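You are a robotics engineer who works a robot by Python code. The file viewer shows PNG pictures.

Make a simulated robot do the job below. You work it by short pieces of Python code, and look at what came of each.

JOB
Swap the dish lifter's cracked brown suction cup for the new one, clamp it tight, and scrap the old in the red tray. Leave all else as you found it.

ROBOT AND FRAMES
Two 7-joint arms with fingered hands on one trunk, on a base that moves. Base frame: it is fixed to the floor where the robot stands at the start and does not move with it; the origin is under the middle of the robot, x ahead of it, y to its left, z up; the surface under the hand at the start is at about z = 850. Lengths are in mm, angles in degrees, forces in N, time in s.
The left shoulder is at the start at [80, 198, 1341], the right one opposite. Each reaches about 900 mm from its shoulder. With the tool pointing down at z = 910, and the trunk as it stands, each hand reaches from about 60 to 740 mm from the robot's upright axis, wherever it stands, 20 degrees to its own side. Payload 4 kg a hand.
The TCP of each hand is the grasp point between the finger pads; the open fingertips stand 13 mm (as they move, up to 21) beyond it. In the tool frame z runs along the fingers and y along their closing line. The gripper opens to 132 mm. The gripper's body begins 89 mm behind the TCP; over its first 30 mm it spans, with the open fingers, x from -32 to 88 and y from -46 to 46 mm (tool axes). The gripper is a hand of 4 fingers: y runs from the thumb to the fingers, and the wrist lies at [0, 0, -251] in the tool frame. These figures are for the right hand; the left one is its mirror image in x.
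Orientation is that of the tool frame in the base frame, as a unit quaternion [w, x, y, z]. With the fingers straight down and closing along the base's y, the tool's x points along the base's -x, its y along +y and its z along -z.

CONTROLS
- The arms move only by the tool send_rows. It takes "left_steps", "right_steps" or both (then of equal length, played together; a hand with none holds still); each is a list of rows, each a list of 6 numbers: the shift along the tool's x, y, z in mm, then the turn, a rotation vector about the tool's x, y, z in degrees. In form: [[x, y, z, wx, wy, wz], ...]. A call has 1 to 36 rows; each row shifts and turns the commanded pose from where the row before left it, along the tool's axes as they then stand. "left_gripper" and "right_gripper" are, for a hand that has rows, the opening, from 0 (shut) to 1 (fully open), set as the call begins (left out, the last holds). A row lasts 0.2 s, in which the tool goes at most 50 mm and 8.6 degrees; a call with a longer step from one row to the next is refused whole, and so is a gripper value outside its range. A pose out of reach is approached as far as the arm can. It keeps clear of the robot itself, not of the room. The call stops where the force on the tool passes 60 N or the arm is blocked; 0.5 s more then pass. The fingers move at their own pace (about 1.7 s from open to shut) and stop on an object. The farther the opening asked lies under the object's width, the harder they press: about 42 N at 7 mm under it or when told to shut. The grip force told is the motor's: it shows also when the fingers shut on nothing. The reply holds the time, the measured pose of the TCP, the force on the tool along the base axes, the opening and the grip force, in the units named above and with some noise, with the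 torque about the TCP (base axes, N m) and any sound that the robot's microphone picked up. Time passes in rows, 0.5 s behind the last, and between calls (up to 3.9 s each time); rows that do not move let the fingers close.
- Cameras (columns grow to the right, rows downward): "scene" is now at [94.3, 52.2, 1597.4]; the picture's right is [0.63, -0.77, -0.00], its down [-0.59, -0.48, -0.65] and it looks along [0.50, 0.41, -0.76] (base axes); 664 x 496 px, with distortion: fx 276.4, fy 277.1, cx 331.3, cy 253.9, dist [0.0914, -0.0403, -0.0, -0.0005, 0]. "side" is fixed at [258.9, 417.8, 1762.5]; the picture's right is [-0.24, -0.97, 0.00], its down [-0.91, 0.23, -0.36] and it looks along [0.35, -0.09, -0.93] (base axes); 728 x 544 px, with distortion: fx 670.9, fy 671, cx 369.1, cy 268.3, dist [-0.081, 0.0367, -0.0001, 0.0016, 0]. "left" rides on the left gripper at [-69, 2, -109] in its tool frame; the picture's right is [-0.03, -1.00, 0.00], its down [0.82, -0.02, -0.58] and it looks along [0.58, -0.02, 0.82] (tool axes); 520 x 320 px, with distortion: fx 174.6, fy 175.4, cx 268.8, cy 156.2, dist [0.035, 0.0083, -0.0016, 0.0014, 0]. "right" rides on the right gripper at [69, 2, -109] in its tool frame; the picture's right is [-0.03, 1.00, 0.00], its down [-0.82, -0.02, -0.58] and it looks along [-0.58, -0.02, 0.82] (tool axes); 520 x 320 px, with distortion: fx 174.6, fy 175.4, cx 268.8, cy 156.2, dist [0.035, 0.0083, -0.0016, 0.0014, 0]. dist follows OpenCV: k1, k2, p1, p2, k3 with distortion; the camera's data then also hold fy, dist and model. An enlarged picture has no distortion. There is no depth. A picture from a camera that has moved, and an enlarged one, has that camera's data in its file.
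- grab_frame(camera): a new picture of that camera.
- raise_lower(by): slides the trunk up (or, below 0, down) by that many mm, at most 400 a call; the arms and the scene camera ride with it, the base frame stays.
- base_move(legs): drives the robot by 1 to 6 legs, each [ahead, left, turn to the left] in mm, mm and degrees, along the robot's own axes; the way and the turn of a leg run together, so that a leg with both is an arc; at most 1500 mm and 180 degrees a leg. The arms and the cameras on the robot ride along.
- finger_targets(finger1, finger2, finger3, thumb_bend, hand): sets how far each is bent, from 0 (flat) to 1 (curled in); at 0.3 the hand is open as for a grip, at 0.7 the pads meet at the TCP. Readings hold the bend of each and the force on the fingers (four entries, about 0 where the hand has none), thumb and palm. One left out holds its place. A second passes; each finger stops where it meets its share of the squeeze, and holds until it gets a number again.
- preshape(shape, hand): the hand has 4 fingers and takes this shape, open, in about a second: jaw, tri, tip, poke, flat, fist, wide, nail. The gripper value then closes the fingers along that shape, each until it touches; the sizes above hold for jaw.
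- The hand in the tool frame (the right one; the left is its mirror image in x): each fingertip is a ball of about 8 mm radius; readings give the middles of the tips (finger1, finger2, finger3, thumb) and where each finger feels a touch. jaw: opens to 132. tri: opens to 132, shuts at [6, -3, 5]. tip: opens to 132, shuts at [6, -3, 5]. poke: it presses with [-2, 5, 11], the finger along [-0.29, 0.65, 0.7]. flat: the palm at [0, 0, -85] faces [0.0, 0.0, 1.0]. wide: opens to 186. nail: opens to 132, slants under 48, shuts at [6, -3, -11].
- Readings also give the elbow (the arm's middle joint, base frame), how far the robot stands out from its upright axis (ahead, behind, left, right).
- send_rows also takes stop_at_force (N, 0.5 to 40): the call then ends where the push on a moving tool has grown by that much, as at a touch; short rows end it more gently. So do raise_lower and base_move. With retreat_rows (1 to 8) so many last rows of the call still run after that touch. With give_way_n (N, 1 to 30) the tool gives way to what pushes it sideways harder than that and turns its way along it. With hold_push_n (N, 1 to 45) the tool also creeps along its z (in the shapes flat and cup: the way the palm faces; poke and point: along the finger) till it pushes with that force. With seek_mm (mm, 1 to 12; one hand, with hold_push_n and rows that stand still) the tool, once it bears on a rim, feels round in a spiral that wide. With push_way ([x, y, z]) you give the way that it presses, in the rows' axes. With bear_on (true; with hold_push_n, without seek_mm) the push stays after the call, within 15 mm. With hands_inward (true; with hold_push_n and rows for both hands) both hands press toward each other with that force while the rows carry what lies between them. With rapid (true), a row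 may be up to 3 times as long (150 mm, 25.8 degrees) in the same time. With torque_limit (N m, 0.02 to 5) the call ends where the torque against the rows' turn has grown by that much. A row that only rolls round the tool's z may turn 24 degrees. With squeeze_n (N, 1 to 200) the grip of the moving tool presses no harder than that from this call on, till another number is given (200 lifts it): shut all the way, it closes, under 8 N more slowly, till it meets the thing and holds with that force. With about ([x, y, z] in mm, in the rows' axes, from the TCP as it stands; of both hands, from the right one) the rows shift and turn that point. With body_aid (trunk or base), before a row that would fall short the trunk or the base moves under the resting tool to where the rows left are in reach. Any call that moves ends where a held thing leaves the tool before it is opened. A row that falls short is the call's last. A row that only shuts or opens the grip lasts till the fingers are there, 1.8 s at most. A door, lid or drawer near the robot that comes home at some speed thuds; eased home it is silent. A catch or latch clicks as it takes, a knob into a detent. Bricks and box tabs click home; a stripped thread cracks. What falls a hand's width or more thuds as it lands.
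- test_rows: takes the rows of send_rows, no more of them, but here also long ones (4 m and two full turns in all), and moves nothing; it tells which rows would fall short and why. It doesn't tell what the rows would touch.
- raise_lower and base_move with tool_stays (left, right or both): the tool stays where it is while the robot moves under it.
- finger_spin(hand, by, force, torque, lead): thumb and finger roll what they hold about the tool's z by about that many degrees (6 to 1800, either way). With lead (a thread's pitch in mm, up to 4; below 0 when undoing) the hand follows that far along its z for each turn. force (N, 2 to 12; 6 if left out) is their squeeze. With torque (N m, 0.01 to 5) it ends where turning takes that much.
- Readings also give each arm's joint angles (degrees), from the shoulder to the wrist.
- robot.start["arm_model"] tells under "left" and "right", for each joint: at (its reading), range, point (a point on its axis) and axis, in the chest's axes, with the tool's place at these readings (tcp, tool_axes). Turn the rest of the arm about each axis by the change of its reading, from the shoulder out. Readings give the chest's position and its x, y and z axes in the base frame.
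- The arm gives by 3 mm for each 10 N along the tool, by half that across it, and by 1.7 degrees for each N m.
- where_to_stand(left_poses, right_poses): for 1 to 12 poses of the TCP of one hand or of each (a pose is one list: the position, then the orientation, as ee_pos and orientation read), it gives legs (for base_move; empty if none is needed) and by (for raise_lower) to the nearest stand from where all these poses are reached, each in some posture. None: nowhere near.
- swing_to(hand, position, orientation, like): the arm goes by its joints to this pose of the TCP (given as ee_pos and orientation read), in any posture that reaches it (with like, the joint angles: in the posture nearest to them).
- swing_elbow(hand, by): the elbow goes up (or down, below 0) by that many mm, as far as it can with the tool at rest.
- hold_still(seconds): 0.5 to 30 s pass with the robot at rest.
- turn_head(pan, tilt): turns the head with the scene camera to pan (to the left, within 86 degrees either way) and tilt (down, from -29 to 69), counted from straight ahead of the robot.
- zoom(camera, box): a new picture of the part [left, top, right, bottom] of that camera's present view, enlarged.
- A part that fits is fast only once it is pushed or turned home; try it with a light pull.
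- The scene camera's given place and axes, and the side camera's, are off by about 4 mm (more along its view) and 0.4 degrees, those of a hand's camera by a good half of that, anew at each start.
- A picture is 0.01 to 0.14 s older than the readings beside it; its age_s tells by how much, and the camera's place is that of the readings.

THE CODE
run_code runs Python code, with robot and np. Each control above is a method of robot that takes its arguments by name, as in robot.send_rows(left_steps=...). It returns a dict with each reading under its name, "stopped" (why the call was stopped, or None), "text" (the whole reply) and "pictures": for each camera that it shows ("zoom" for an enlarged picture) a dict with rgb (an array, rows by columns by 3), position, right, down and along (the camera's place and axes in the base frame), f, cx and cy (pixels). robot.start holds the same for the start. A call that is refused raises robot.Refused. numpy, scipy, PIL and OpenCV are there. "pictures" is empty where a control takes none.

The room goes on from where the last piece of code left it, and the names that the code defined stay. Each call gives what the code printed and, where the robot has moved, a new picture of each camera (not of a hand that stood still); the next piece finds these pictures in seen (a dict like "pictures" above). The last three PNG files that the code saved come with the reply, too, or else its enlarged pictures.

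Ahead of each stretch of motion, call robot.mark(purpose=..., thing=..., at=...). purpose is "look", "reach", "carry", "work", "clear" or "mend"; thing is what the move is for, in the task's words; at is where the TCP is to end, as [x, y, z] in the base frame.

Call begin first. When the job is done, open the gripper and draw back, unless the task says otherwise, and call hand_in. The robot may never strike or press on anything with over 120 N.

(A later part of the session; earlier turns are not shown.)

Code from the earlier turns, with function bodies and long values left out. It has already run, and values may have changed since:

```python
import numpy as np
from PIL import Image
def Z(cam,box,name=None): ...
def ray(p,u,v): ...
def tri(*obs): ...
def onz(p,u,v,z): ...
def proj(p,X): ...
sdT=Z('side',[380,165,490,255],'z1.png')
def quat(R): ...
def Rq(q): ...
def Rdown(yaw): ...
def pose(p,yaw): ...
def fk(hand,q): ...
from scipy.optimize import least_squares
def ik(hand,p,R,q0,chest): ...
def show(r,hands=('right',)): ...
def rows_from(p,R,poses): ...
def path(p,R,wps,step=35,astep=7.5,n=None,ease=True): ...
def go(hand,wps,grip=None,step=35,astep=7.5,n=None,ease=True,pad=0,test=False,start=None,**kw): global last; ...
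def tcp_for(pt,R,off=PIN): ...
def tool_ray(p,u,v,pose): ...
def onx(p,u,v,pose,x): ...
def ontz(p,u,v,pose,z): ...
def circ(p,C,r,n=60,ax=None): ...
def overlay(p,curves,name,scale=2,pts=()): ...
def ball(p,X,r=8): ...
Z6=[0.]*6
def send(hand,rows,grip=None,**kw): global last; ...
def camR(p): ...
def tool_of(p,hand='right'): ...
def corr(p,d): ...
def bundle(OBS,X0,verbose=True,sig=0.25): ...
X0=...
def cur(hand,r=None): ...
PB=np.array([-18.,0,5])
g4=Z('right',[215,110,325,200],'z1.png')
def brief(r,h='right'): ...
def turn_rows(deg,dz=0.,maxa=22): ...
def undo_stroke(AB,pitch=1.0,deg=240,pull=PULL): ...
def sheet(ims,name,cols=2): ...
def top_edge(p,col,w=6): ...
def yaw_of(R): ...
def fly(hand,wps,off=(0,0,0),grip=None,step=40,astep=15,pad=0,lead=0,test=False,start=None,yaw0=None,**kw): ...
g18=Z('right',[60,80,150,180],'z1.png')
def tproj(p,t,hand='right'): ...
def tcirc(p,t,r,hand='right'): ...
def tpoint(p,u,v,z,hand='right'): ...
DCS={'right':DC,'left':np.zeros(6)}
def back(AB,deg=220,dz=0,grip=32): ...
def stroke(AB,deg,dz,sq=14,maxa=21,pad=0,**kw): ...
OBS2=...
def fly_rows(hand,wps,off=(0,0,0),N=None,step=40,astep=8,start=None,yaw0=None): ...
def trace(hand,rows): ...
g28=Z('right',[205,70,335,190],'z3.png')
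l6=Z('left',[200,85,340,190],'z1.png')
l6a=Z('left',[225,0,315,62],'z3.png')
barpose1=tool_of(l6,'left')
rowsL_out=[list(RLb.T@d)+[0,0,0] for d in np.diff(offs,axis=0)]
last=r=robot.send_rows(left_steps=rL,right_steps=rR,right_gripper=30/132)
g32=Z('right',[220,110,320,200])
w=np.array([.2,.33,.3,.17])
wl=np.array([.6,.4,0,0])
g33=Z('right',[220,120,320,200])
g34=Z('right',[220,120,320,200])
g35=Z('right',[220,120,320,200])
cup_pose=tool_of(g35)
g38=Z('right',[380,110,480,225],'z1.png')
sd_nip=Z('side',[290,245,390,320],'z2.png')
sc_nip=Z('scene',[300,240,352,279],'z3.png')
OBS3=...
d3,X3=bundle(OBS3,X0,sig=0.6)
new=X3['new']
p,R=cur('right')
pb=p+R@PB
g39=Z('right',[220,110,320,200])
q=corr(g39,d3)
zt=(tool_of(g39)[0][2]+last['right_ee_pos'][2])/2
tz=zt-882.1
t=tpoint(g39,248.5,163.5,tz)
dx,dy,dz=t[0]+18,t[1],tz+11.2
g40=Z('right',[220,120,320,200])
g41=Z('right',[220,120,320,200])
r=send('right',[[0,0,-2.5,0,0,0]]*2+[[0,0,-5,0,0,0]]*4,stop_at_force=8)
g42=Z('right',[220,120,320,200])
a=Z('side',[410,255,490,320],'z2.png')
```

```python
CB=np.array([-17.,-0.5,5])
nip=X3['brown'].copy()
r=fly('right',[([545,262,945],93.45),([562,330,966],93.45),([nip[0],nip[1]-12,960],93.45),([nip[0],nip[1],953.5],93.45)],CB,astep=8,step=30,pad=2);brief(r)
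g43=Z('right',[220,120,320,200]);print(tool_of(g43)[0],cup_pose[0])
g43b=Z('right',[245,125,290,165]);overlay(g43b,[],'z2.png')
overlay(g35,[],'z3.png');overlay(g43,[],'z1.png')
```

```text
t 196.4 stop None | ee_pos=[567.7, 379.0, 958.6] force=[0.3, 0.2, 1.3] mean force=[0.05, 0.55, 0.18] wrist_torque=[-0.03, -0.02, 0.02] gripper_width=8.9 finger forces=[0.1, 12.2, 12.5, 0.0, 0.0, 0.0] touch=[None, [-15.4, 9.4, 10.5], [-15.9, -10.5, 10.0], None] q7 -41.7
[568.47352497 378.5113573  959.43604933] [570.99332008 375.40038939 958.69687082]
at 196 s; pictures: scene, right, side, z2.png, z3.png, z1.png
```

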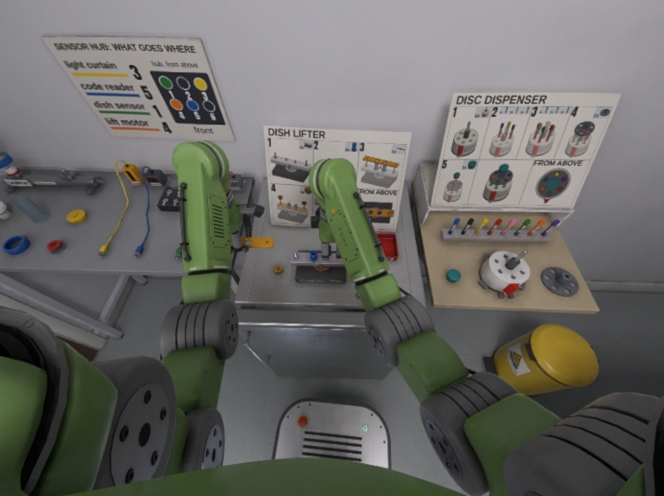

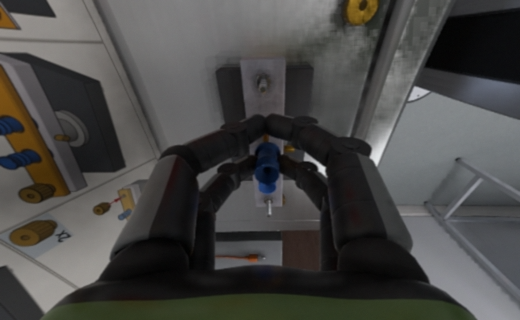

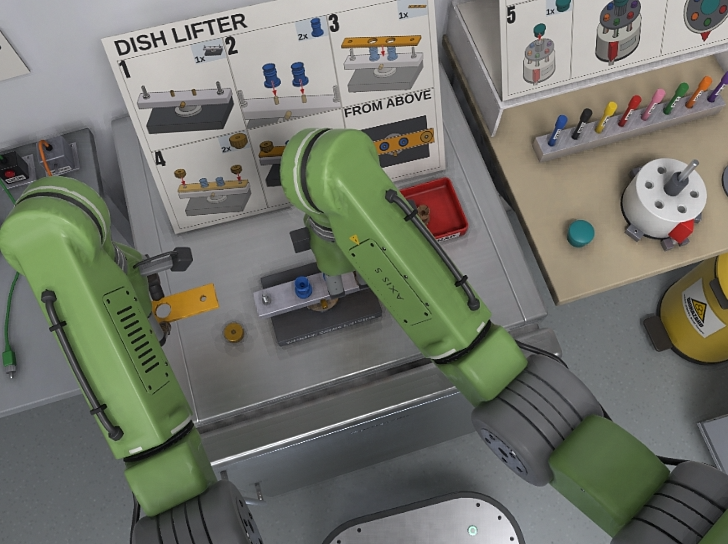

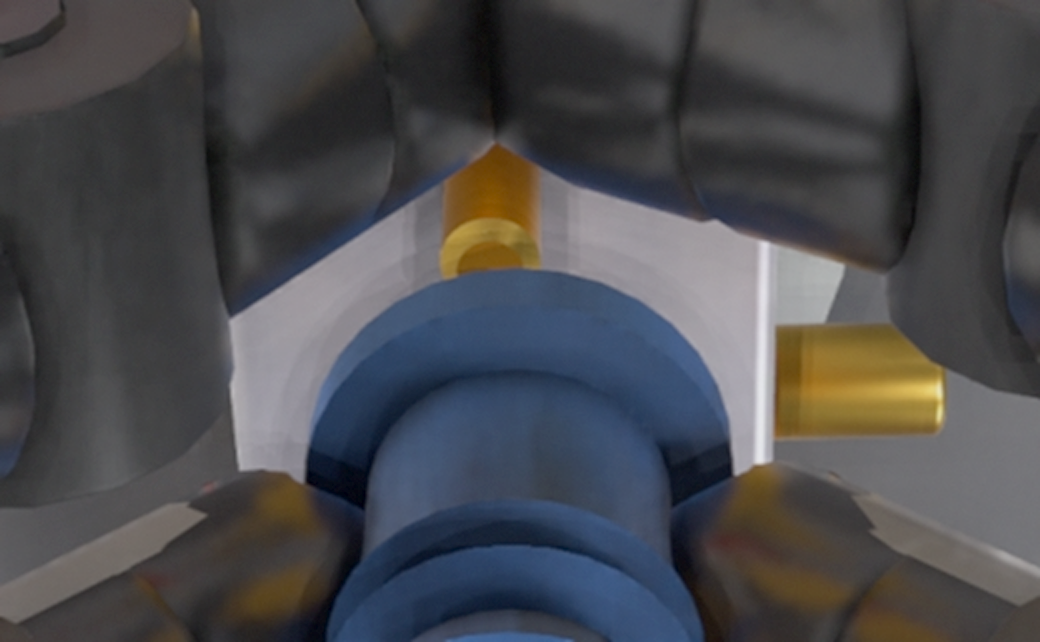

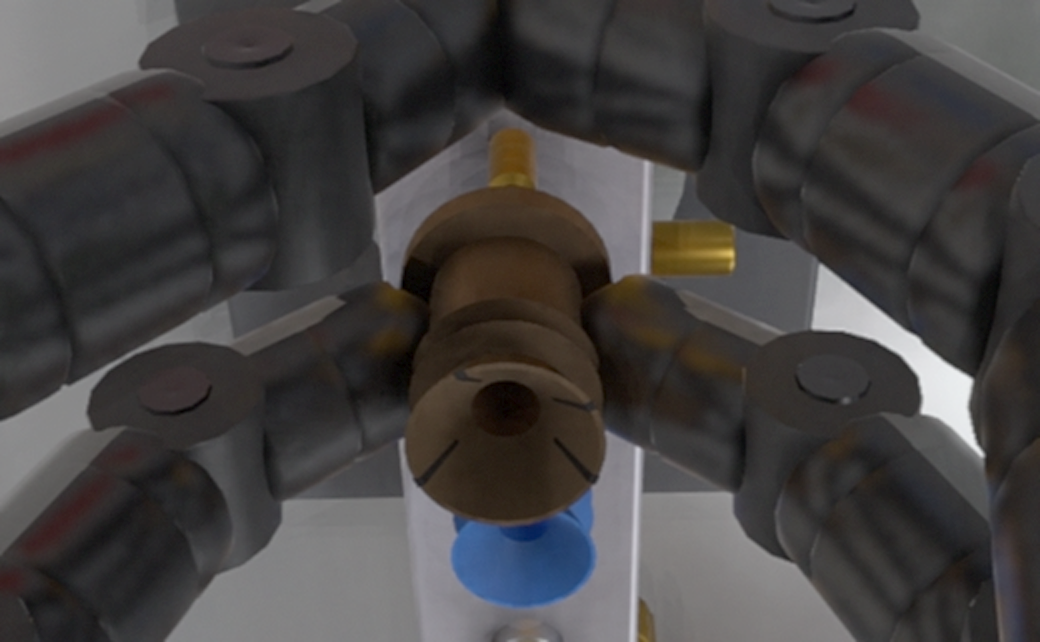

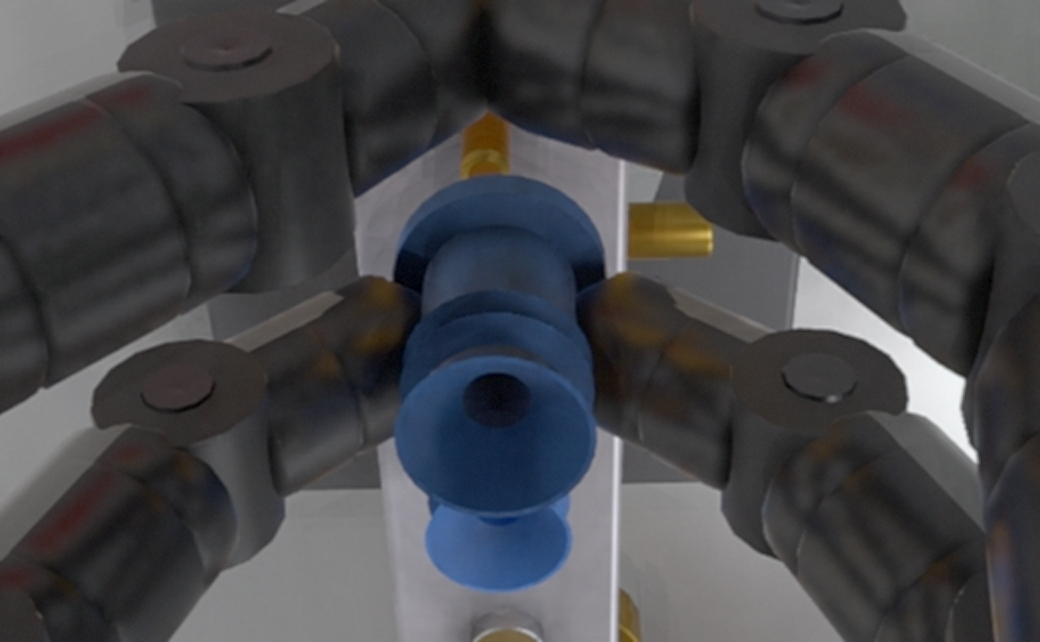

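```python
def height(p,base_uv,top_uv,z0):
    B=onz(p,*base_uv,z0);hs=np.arange(0,40,0.1);e=[np.linalg.norm(proj(p,B+[0,0,h])-top_uv) for h in hs];return hs[int(np.argmin(e))]
print('nipple h',height(sc_nip,(357,231),(357.5,204),914),height(sd_nip,(318,262),(315.5,243),914))
print('stud h',height(sc_nip,(582,237),(587,177),914),height(sd_nip,(580,187),(580,138),914))
print('cup h',height(sc_nip,(174,228),(167,155),914),height(sd_nip,(101,332),(87,273),914))
def fit_circle(p,pts,z=None,r=None,hand='right',x0=(-17,0,10,10)):
    def f(v):
        zz=z if z is not None else v[2];rr=r if r is not None else v[3]
        return [np.hypot(*(tp(p,u,w,zz,hand)[:2]-v[:2]))-rr for u,w in pts]+[1e-4*(v[2]-x0[2]),1e-4*(v[3]-x0[3])]
    s=least_squares(f,x0);v=s.x
    return np.array([v[0],v[1],z if z is not None else v[2],r if r is not None else v[3]]).round(2),np.abs(s.fun).max().round(2)
def tp(p,u,v,z,hand='right'):
    o,d=tool_ray(corr(p,DCS[hand]),u,v,tool_of(p,hand));return o+d*(z-o[2])/d[2]
fb=np.array([(520,269),(400,305),(335,375),(640,305),(708,385)])/2
for z in (16,17,18): print('flange bottom',fit_circle(g43b,fb,z=z))
ft=np.array([(520,307),(400,345),(308,470),(733,470),(650,352)])/2
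for z in (12,13,14): print('flange top',fit_circle(g43b,ft,z=z))
lip=np.array([(395,432),(597,435),(496,357),(496,517)])/2
for z in (-12,-11,-10): print('lip',fit_circle(g43,lip,z=z))
for z in (33,34,35): print('nipple top',tpoint(g43b,245,131,z))
print('ref brown on nipple: flange bottom',fit_circle(g33,np.array([(514,192),(430,225),(600,225),(409,280),(619,285)])/2,z=15.6))
```

```text
nipple h 11.3 10.3
stud h 25.0 25.5
cup h 30.1 32.2
flange bottom (array([-14.36,  -0.55,  16.  ,  10.54]), np.float64(0.07))
flange bottom (array([-15.03,  -0.57,  17.  ,  10.63]), np.float64(0.07))
flange bottom (array([-15.7 ,  -0.59,  18.  ,  10.71]), np.float64(0.07))
flange top (array([-15.01,  -0.53,  12.  ,  11.15]), np.float64(0.27))
flange top (array([-15.71,  -0.55,  13.  ,  11.24]), np.float64(0.27))
flange top (array([-16.41,  -0.58,  14.  ,  11.33]), np.float64(0.27))
lip (array([-15.3 ,  -0.82, -12.  ,   9.41]), np.float64(0.23))
lip (array([-16.18,  -0.85, -11.  ,   9.5 ]), np.float64(0.23))
lip (array([-17.05,  -0.88, -10.  ,   9.6 ]), np.float64(0.23))
nipple top [-13.23  -2.32  33.  ]
nipple top [-13.81  -2.35  34.  ]
nipple top [-14.4   -2.39  35.  ]
ref brown on nipple: flange bottom (array([-16.89,   0.95,  15.6 ,  11.35]), np.float64(0.13))
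at 196 s; pictures: none, as the robot has not moved
```

```python
r=send('right',[[1.0,-1.2,4,0,0,0],[0.6,-0.7,6,0,0,0],[0,0,4,0,0,0],Z6]);brief(r)
g44=Z('right',[220,120,320,200]);print(tool_of(g44)[0])
sheet([g44['rgb'],g34['rgb'],g43['rgb'],g35['rgb']],'z1.png')
g44s=Z('right',[235,70,300,125],'z2.png')
```

```text
t 197.3 stop None | ee_pos=[569.7, 376.4, 944.6] force=[1.1, 0.3, -0.1] wrist_torque=[-0.01, -0.02, 0.01] gripper_width=8.9 finger forces=[0.0, 12.3, 12.5, 0.0, 0.0, 0.0] touch=[None, [-16.4, 9.6, 10.3], [-15.5, -10.0, 9.8], None] q7 -38.8
[570.38013409 376.5715176  944.17799145]
at 197 s; pictures: scene, right, side, z1.png, z2.png
```

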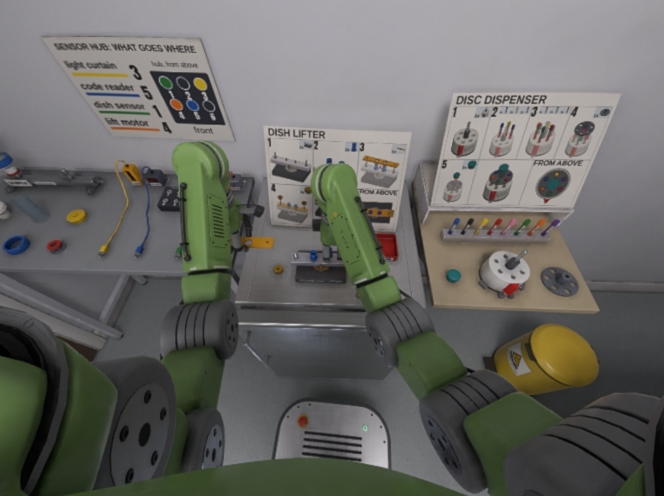

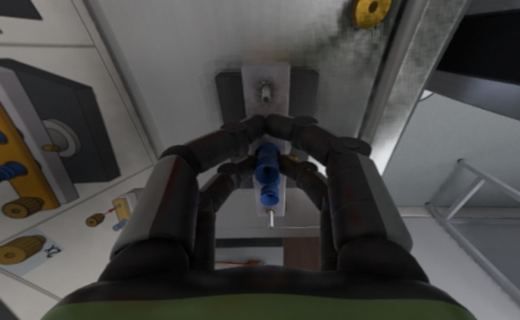

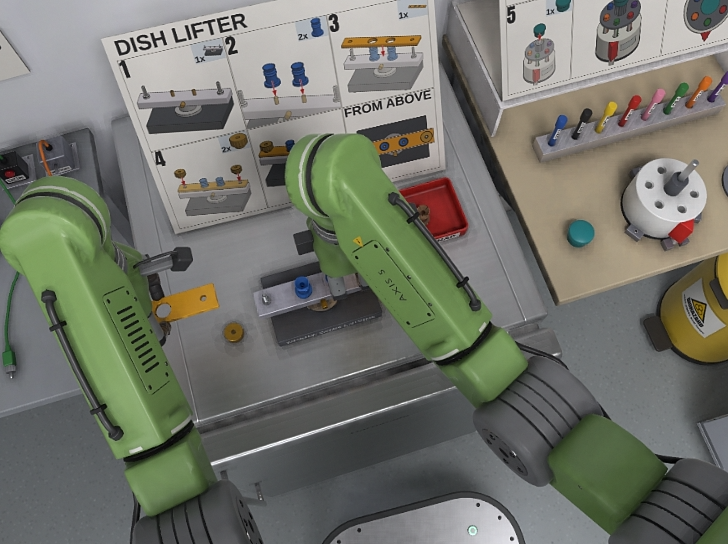

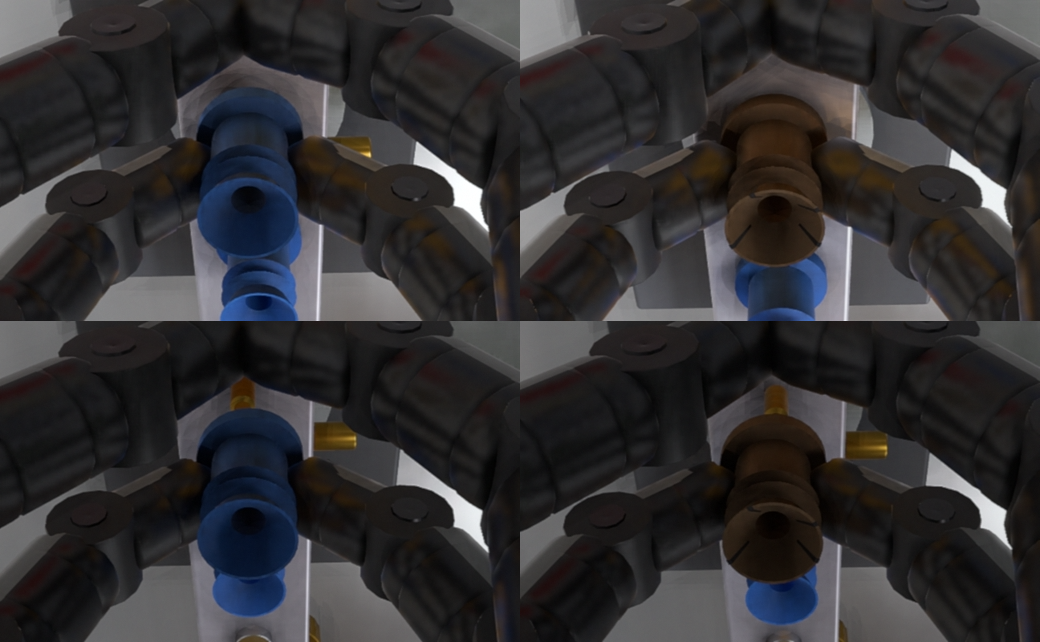

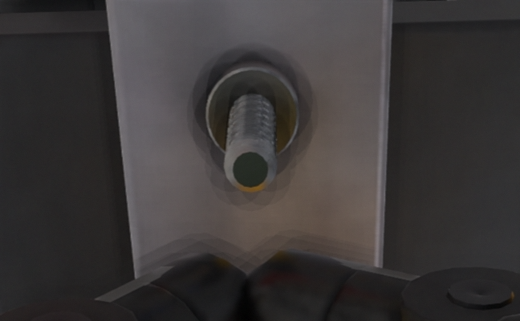

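```python
print('stud top',[tpoint(g44s,250.5,169,z) for z in (7,8,9)],'collar',[tpoint(g44s,252.5,113,z) for z in (27,28,29)])
robot.mark(purpose='work',thing="press the new suction cup onto its nipple",at=[570.3,376.4,930])
r=send('right',[[0,0,2,0,0,0]]*10,stop_at_force=5);brief(r)
g45=Z('right',[220,120,320,200]);print(tool_of(g45)[0])
sheet([g45['rgb'],g34['rgb']],'z1.png')
```

```text
stud top [array([33.78, -0.12,  7.  ]), array([33.47, -0.15,  8.  ]), array([33.16, -0.17,  9.  ])] collar [array([34.62, -0.07, 27.  ]), array([34.36, -0.09, 28.  ]), array([34.1 , -0.11, 29.  ])]
t 198.9 stop stopped in row 6 (right hand): the force on the tool changed by as much as was asked; the commanded pose now lies on the row's line, as far along as the tool got | ee_pos=[571.6, 376.4, 939.5] force=[-1.2, 0.8, 0.6] wrist_torque=[-0.02, 0.0, 0.01] gripper_width=9.0 finger forces=[0.0, 13.5, 13.3, 0.0, 0.0, 0.0] touch=[None, [-15.7, 9.9, 10.7], [-16.2, -9.3, 11.3], None] q7 -37.8
[570.47205344 377.38701792 938.17197046]
at 199 s; pictures: scene, right, side, z1.png
```

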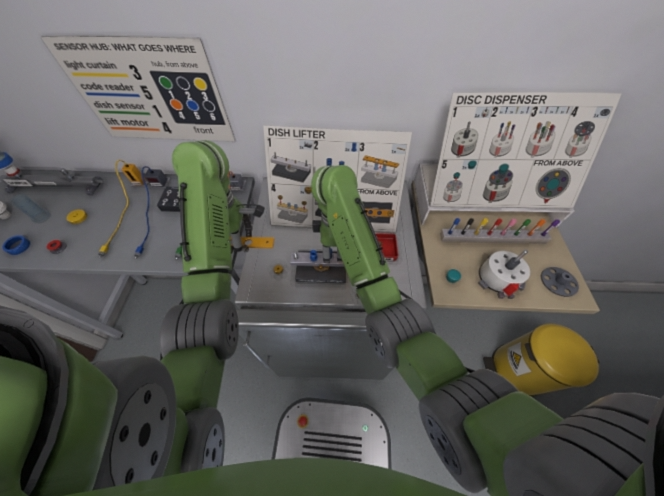

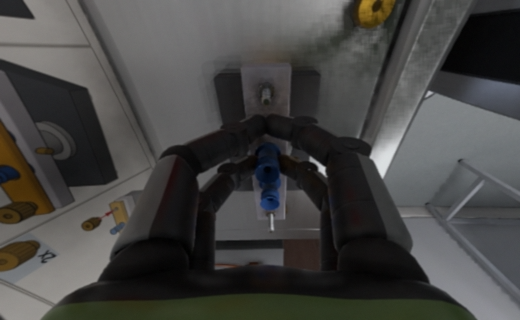

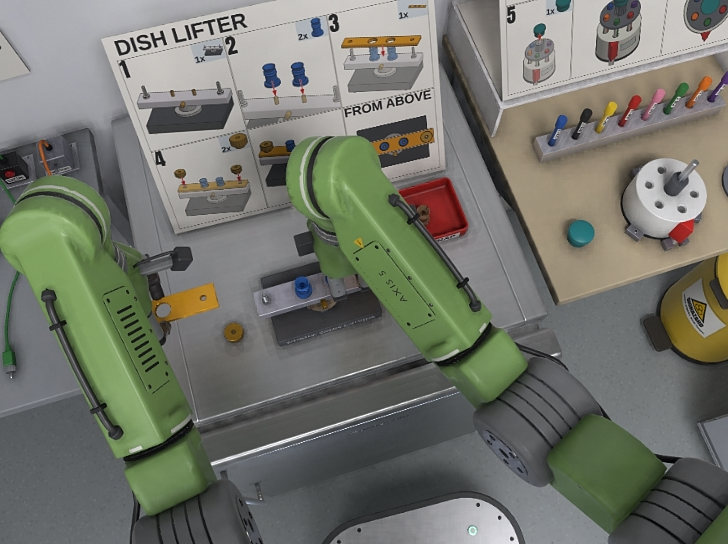

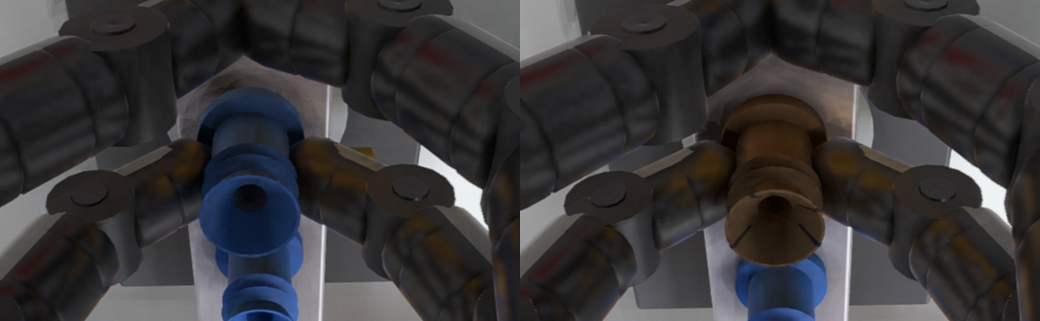

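```python
r=send('right',[[-0.25,0.1,1.5,0,0,0]]*2+[[0,0,1.5,0,0,0]]*8,stop_at_force=12);brief(r)
g46=Z('right',[220,120,320,200]);print(tool_of(g46)[0])
sheet([g46['rgb'],g34['rgb']],'z1.png')
```

```text
t 200.7 stop stopped in row 6 (right hand): the force on the tool changed by as much as was asked; the commanded pose now lies on the row's line, as far along as the tool got | ee_pos=[570.5, 377.1, 936.5] force=[-1.2, 1.0, 1.3] wrist_torque=[0.02, 0.03, 0.01] gripper_width=8.9 finger forces=[0.0, 14.0, 13.5, 0.0, 0.0, 0.0] touch=[None, [-15.9, 9.4, 11.3], [-16.6, -9.6, 10.7], None] q7 -37.2
[570.45167523 377.8048217  937.14376899]
at 201 s; pictures: scene, side, z1.png
```

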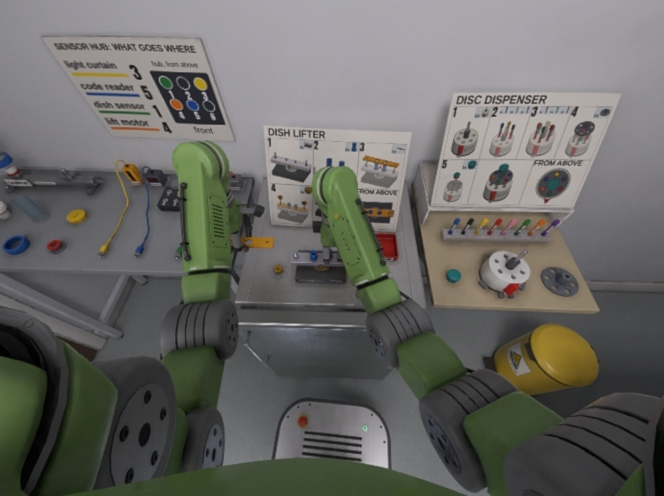

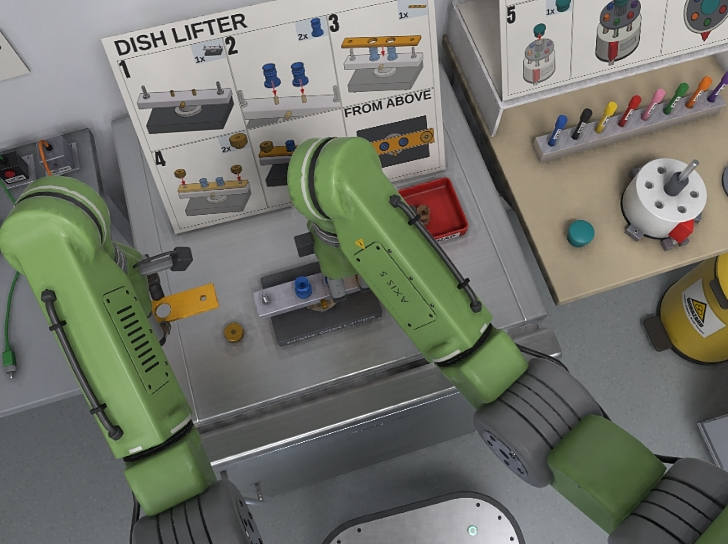

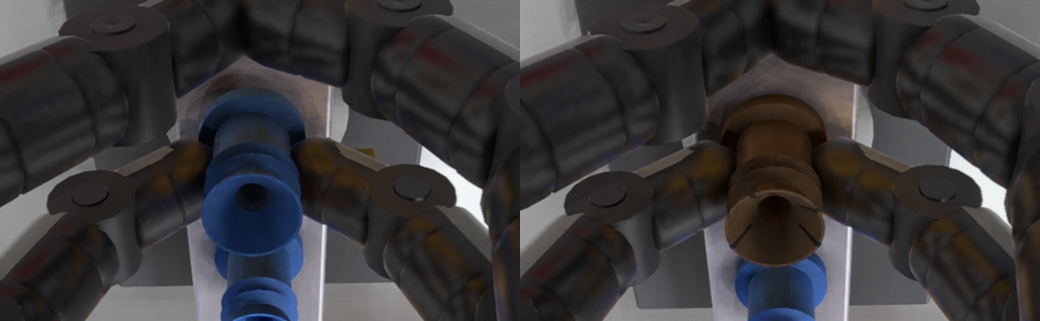

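```python
r=send('right',[[-0.1,0.07,0,0,1.7,0]]*3+[Z6]*5,about=[-16.5,0,17],hold_push_n=8);brief(r)
print(r['text'].split('\n')[0])
g47=Z('right',[220,120,320,200]);P,R=tool_of(g47);print(P+R@np.array([-16.5,0,17]))
sheet([g47['rgb'],g34['rgb']],'z1.png')
```

```text
t 202.4 stop None | ee_pos=[570.2, 378.3, 930.4] force=[0.8, 3.5, 5.8] mean force=[0.67, 2.98, 2.67] wrist_torque=[0.14, 0.0, 0.03] gripper_width=8.9 finger forces=[0.0, 15.0, 15.2, 0.1, 0.1, 0.0] touch=[None, [-15.7, 9.8, 10.5], [-15.9, -9.9, 10.8], None] q7 -35.8
time_s: 202.4
[569.29115107 393.78466395 911.61329046]
at 202 s; pictures: scene, right, side, z1.png
```

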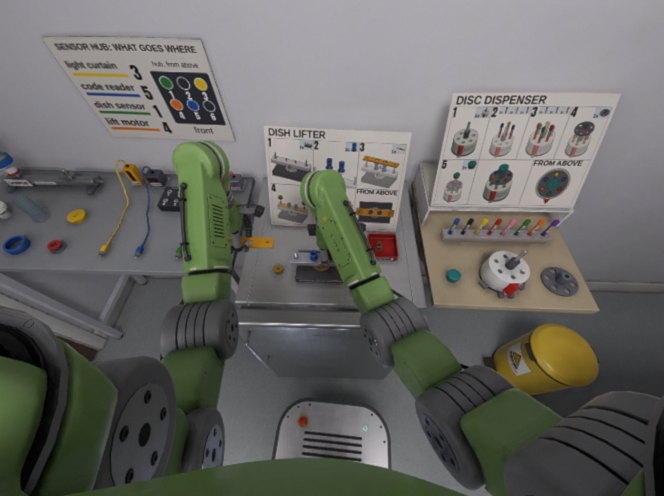

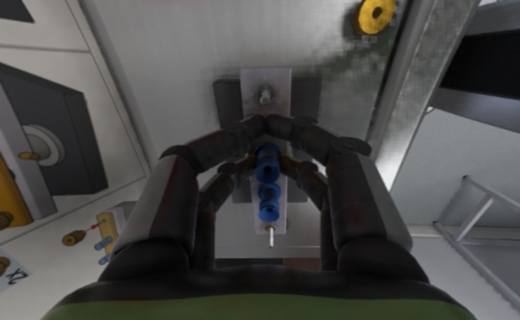

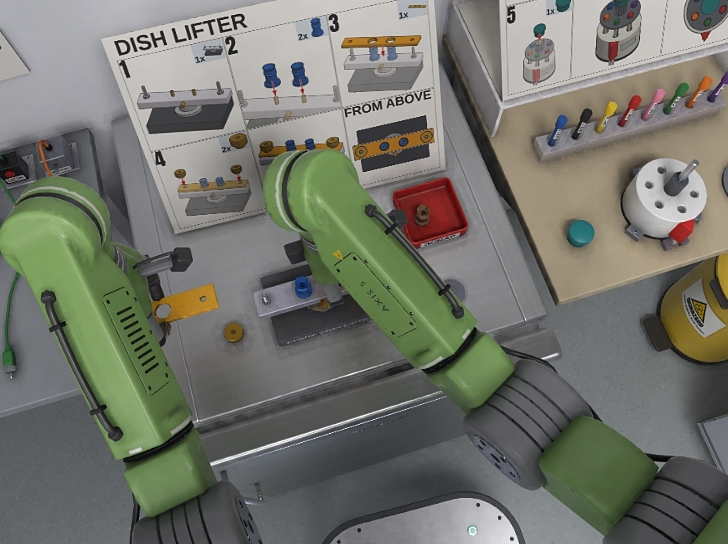

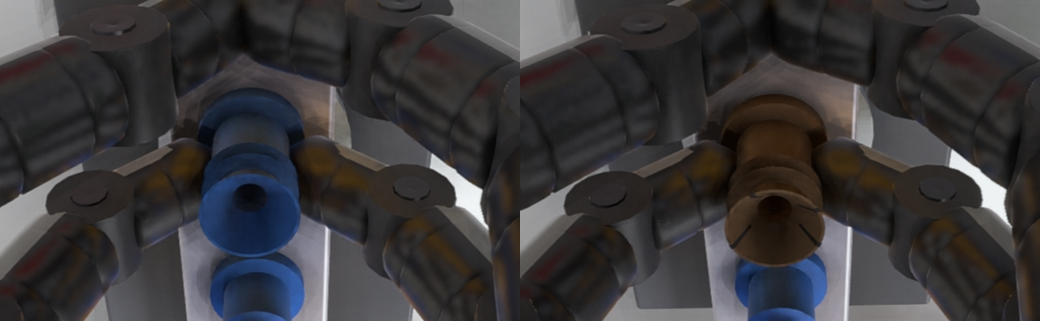

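```python
r=send('right',[[-0.3,0,0,0,0,0]]+[Z6]*5,hold_push_n=12);brief(r)
g48=Z('right',[220,120,320,200]);P,R=tool_of(g48);print(P+R@np.array([-16.5,0,17]))
robot.mark(purpose='clear',thing="new blue suction cup",at=[555,232,985])
r=send('right',[[0,0,-1.5,0,0,0]]*2+[Z6]*2,grip=32/132);brief(r)
g49=Z('right',[220,120,320,200]);P,R=tool_of(g49);print(P+R@np.array([-16.5,0,17]))
sheet([g48['rgb'],g49['rgb']],'z1.png')
```

```text
t 203.8 stop None | ee_pos=[570.3, 378.3, 930.2] force=[-1.3, 1.5, 12.0] mean force=[-1.55, 0.8, 11.95] wrist_torque=[0.17, 0.08, 0.04] gripper_width=9.0 finger forces=[0.1, 17.8, 15.7, 0.0, 0.1, 0.0] touch=[None, [-15.7, 10.4, 12.2], [-15.8, -9.8, 10.7], None] q7 -35.6
[569.48770628 392.76389691 911.52650154]
t 205.1 stop None | ee_pos=[570.2, 377.5, 926.3] force=[0.0, -0.4, 1.1] mean force=[0.05, 0.22, 0.69] wrist_torque=[0.02, -0.05, 0.01] gripper_width=31.6 finger forces=[0.0, 0.0, 0.0, 0.0, 0.0, 0.0] q7 -35.5
[569.57917031 392.66998055 908.64162989]
at 205 s; pictures: scene, right, side, z1.png
```

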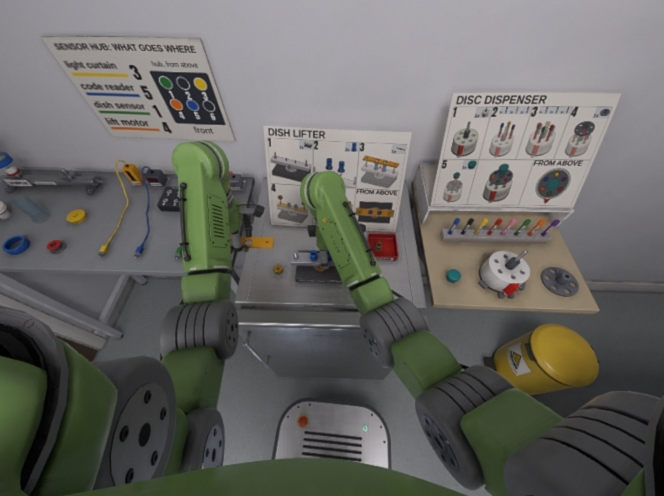

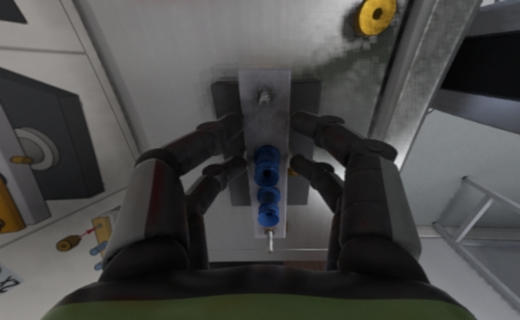

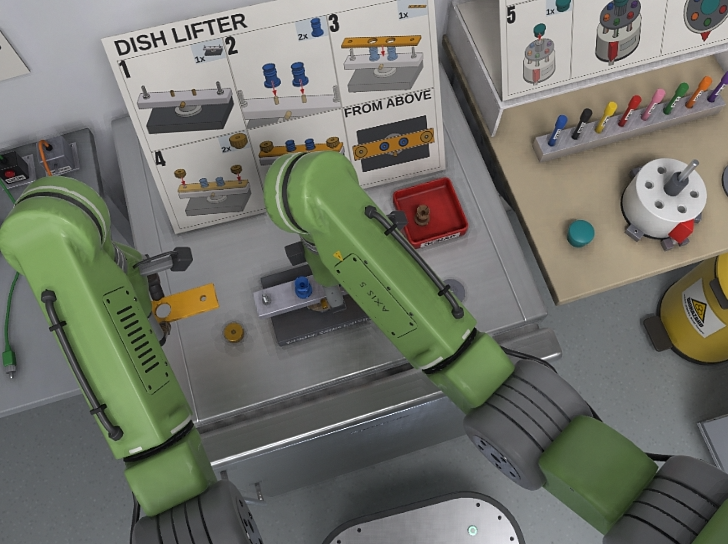

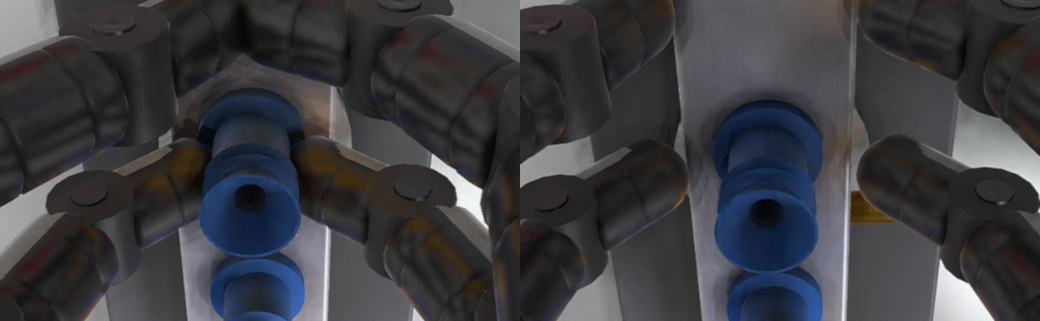

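```python
p,R=cur('right');pb=p+R@PB
r=fly('right',[(pb+[0,0,36],93.45),([548,345,976],93.45),([500,255,965],93.45)],PB,astep=8,step=30,pad=0);brief(r)
sc_new=Z('scene',[300,240,352,279],'z1.png');sd_new=Z('side',[290,245,390,320],'z2.png')
print({k:v for k,v in sc_new.items() if k!='rgb'})
```

```text
t 207.3 stop None | ee_pos=[500.7, 238.0, 970.7] force=[0.1, 0.2, 0.0] wrist_torque=[0.0, 0.02, 0.0] gripper_width=31.2 finger forces=[0.0, 0.0, 0.0, 0.0, 0.0, 0.0] q7 -63.3
{'position': array([ 149.7,  344.4, 1591.2]), 'right': array([ 9.110e-02, -9.958e-01,  4.000e-04]), 'down': array([-0.8371, -0.0768, -0.5416]), 'along': array([ 0.5394,  0.049 , -0.8406]), 'f': 3531.7, 'cx': 399.7, 'cy': 177.3, 'age_s': 0.088}
at 207 s; pictures: scene, right, side, z1.png, z2.png
```

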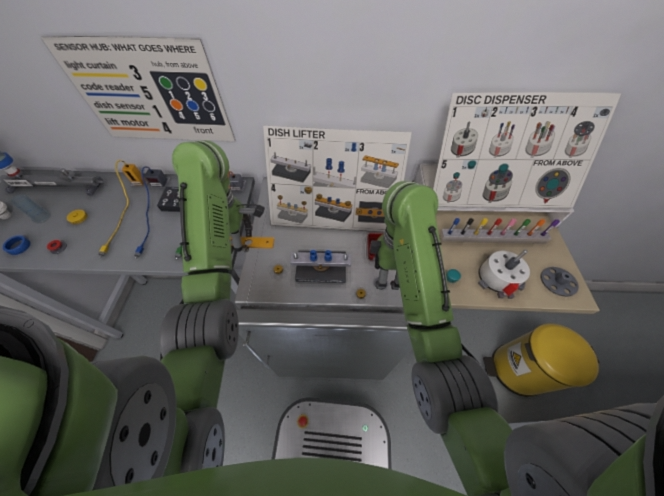

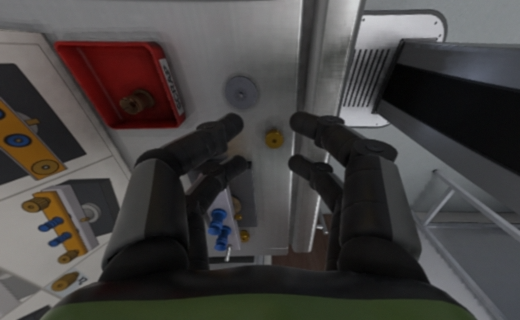

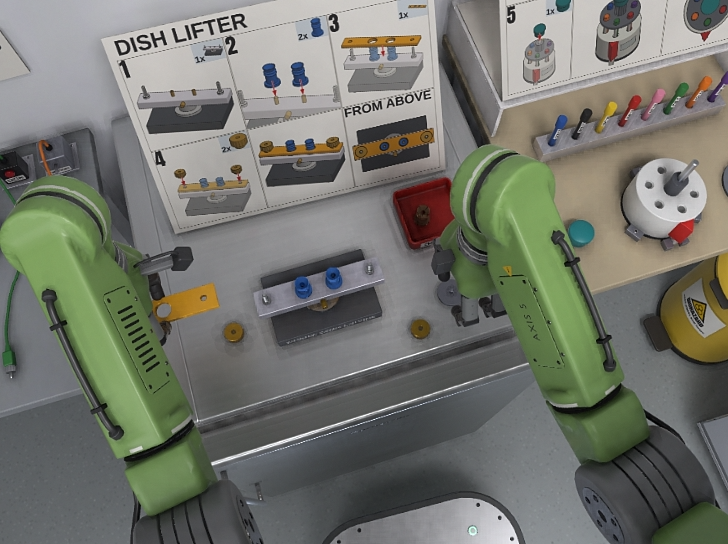

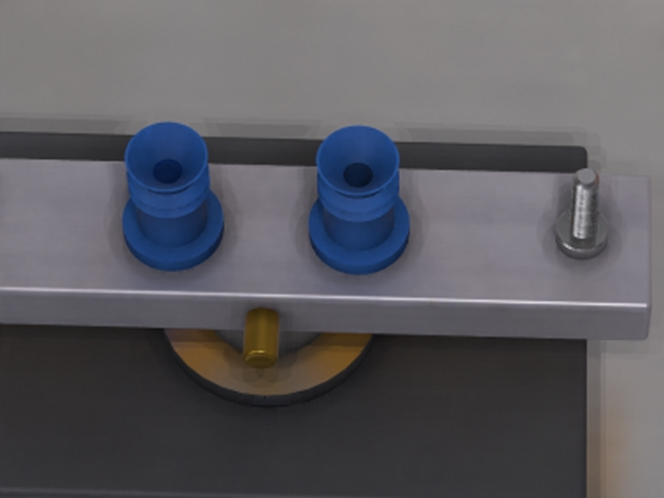

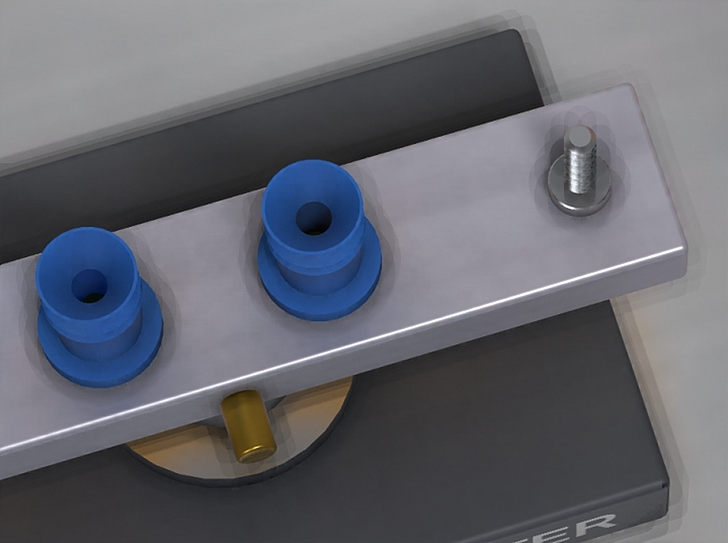

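```python
robot.mark(purpose='carry',thing="dish lifter's clamp bar",at=[568,413.6,925])
rows=[[-x for x in r_] for r_ in rowsL_out[::-1]]+[Z6]*2
r=send('left',rows);brief(r,'left')
l7=Z('left',[200,85,340,190]);print(tool_of(l7,'left')[0],barpose1[0],yaw_of(tool_of(l7,'left')[1]),yaw_of(barpose1[1]))
l7a=Z('left',[225,0,315,62])
sheet([l7['rgb'],l6['rgb'],l7a['rgb'],l6a['rgb']],'z1.png')
```

```text
t 209.9 stop None | ee_pos=[569.8, 411.7, 957.0] force=[0.5, 0.1, -0.7] mean force=[-0.06, -0.24, -0.28] wrist_torque=[-0.05, 0.0, 0.03] gripper_width=29.7 finger forces=[20.8, 19.7, 19.6, 0.0, 21.0, 0.0] touch=[[-17.2, 16.8, 3.3], [17.3, 15.7, 3.6], [17.6, -15.9, 4.1], [-17.3, -14.8, 4.0]] q7 133.0
[569.81220068 412.95802325 957.73910978] [568.55825307 412.97982314 954.52549429] -86.54458307040925 -86.58256803082354
at 210 s; pictures: scene, left, side, z1.png
```

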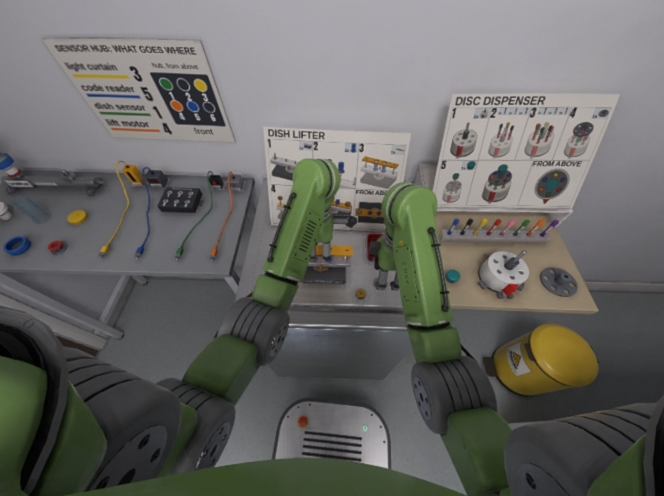

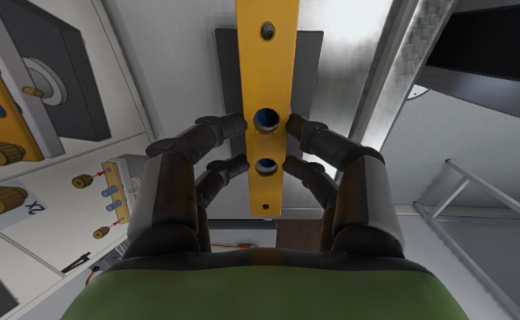

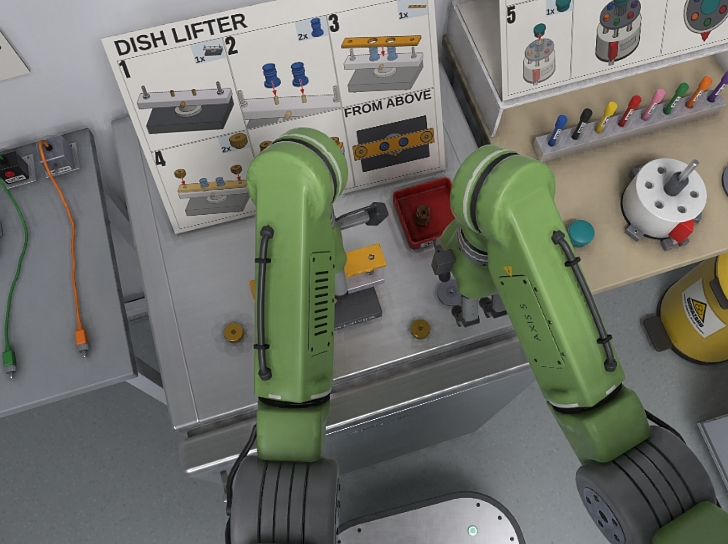

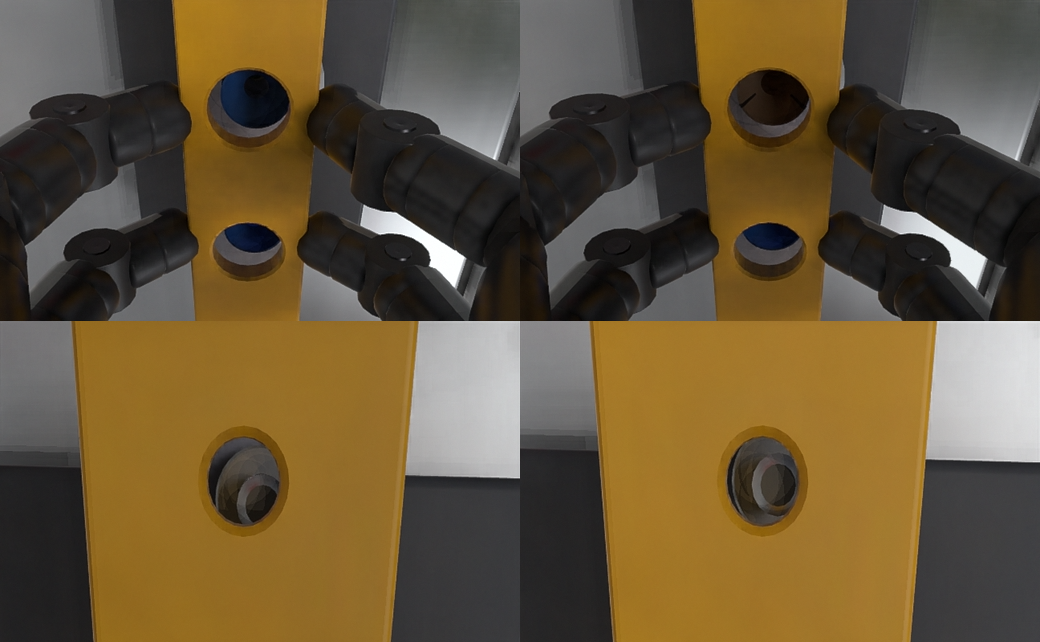

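```python
l7b=Z('left',[245,102,287,136]);l7c=Z('left',[246,152,286,180]);l7d=Z('left',[250,18,285,45])
overlay(l7b,[],'z1.png');overlay(l7c,[],'z2.png');overlay(l7d,[],'z3.png')
```

```text
at 210 s; pictures: z1.png, z2.png, z3.png
```

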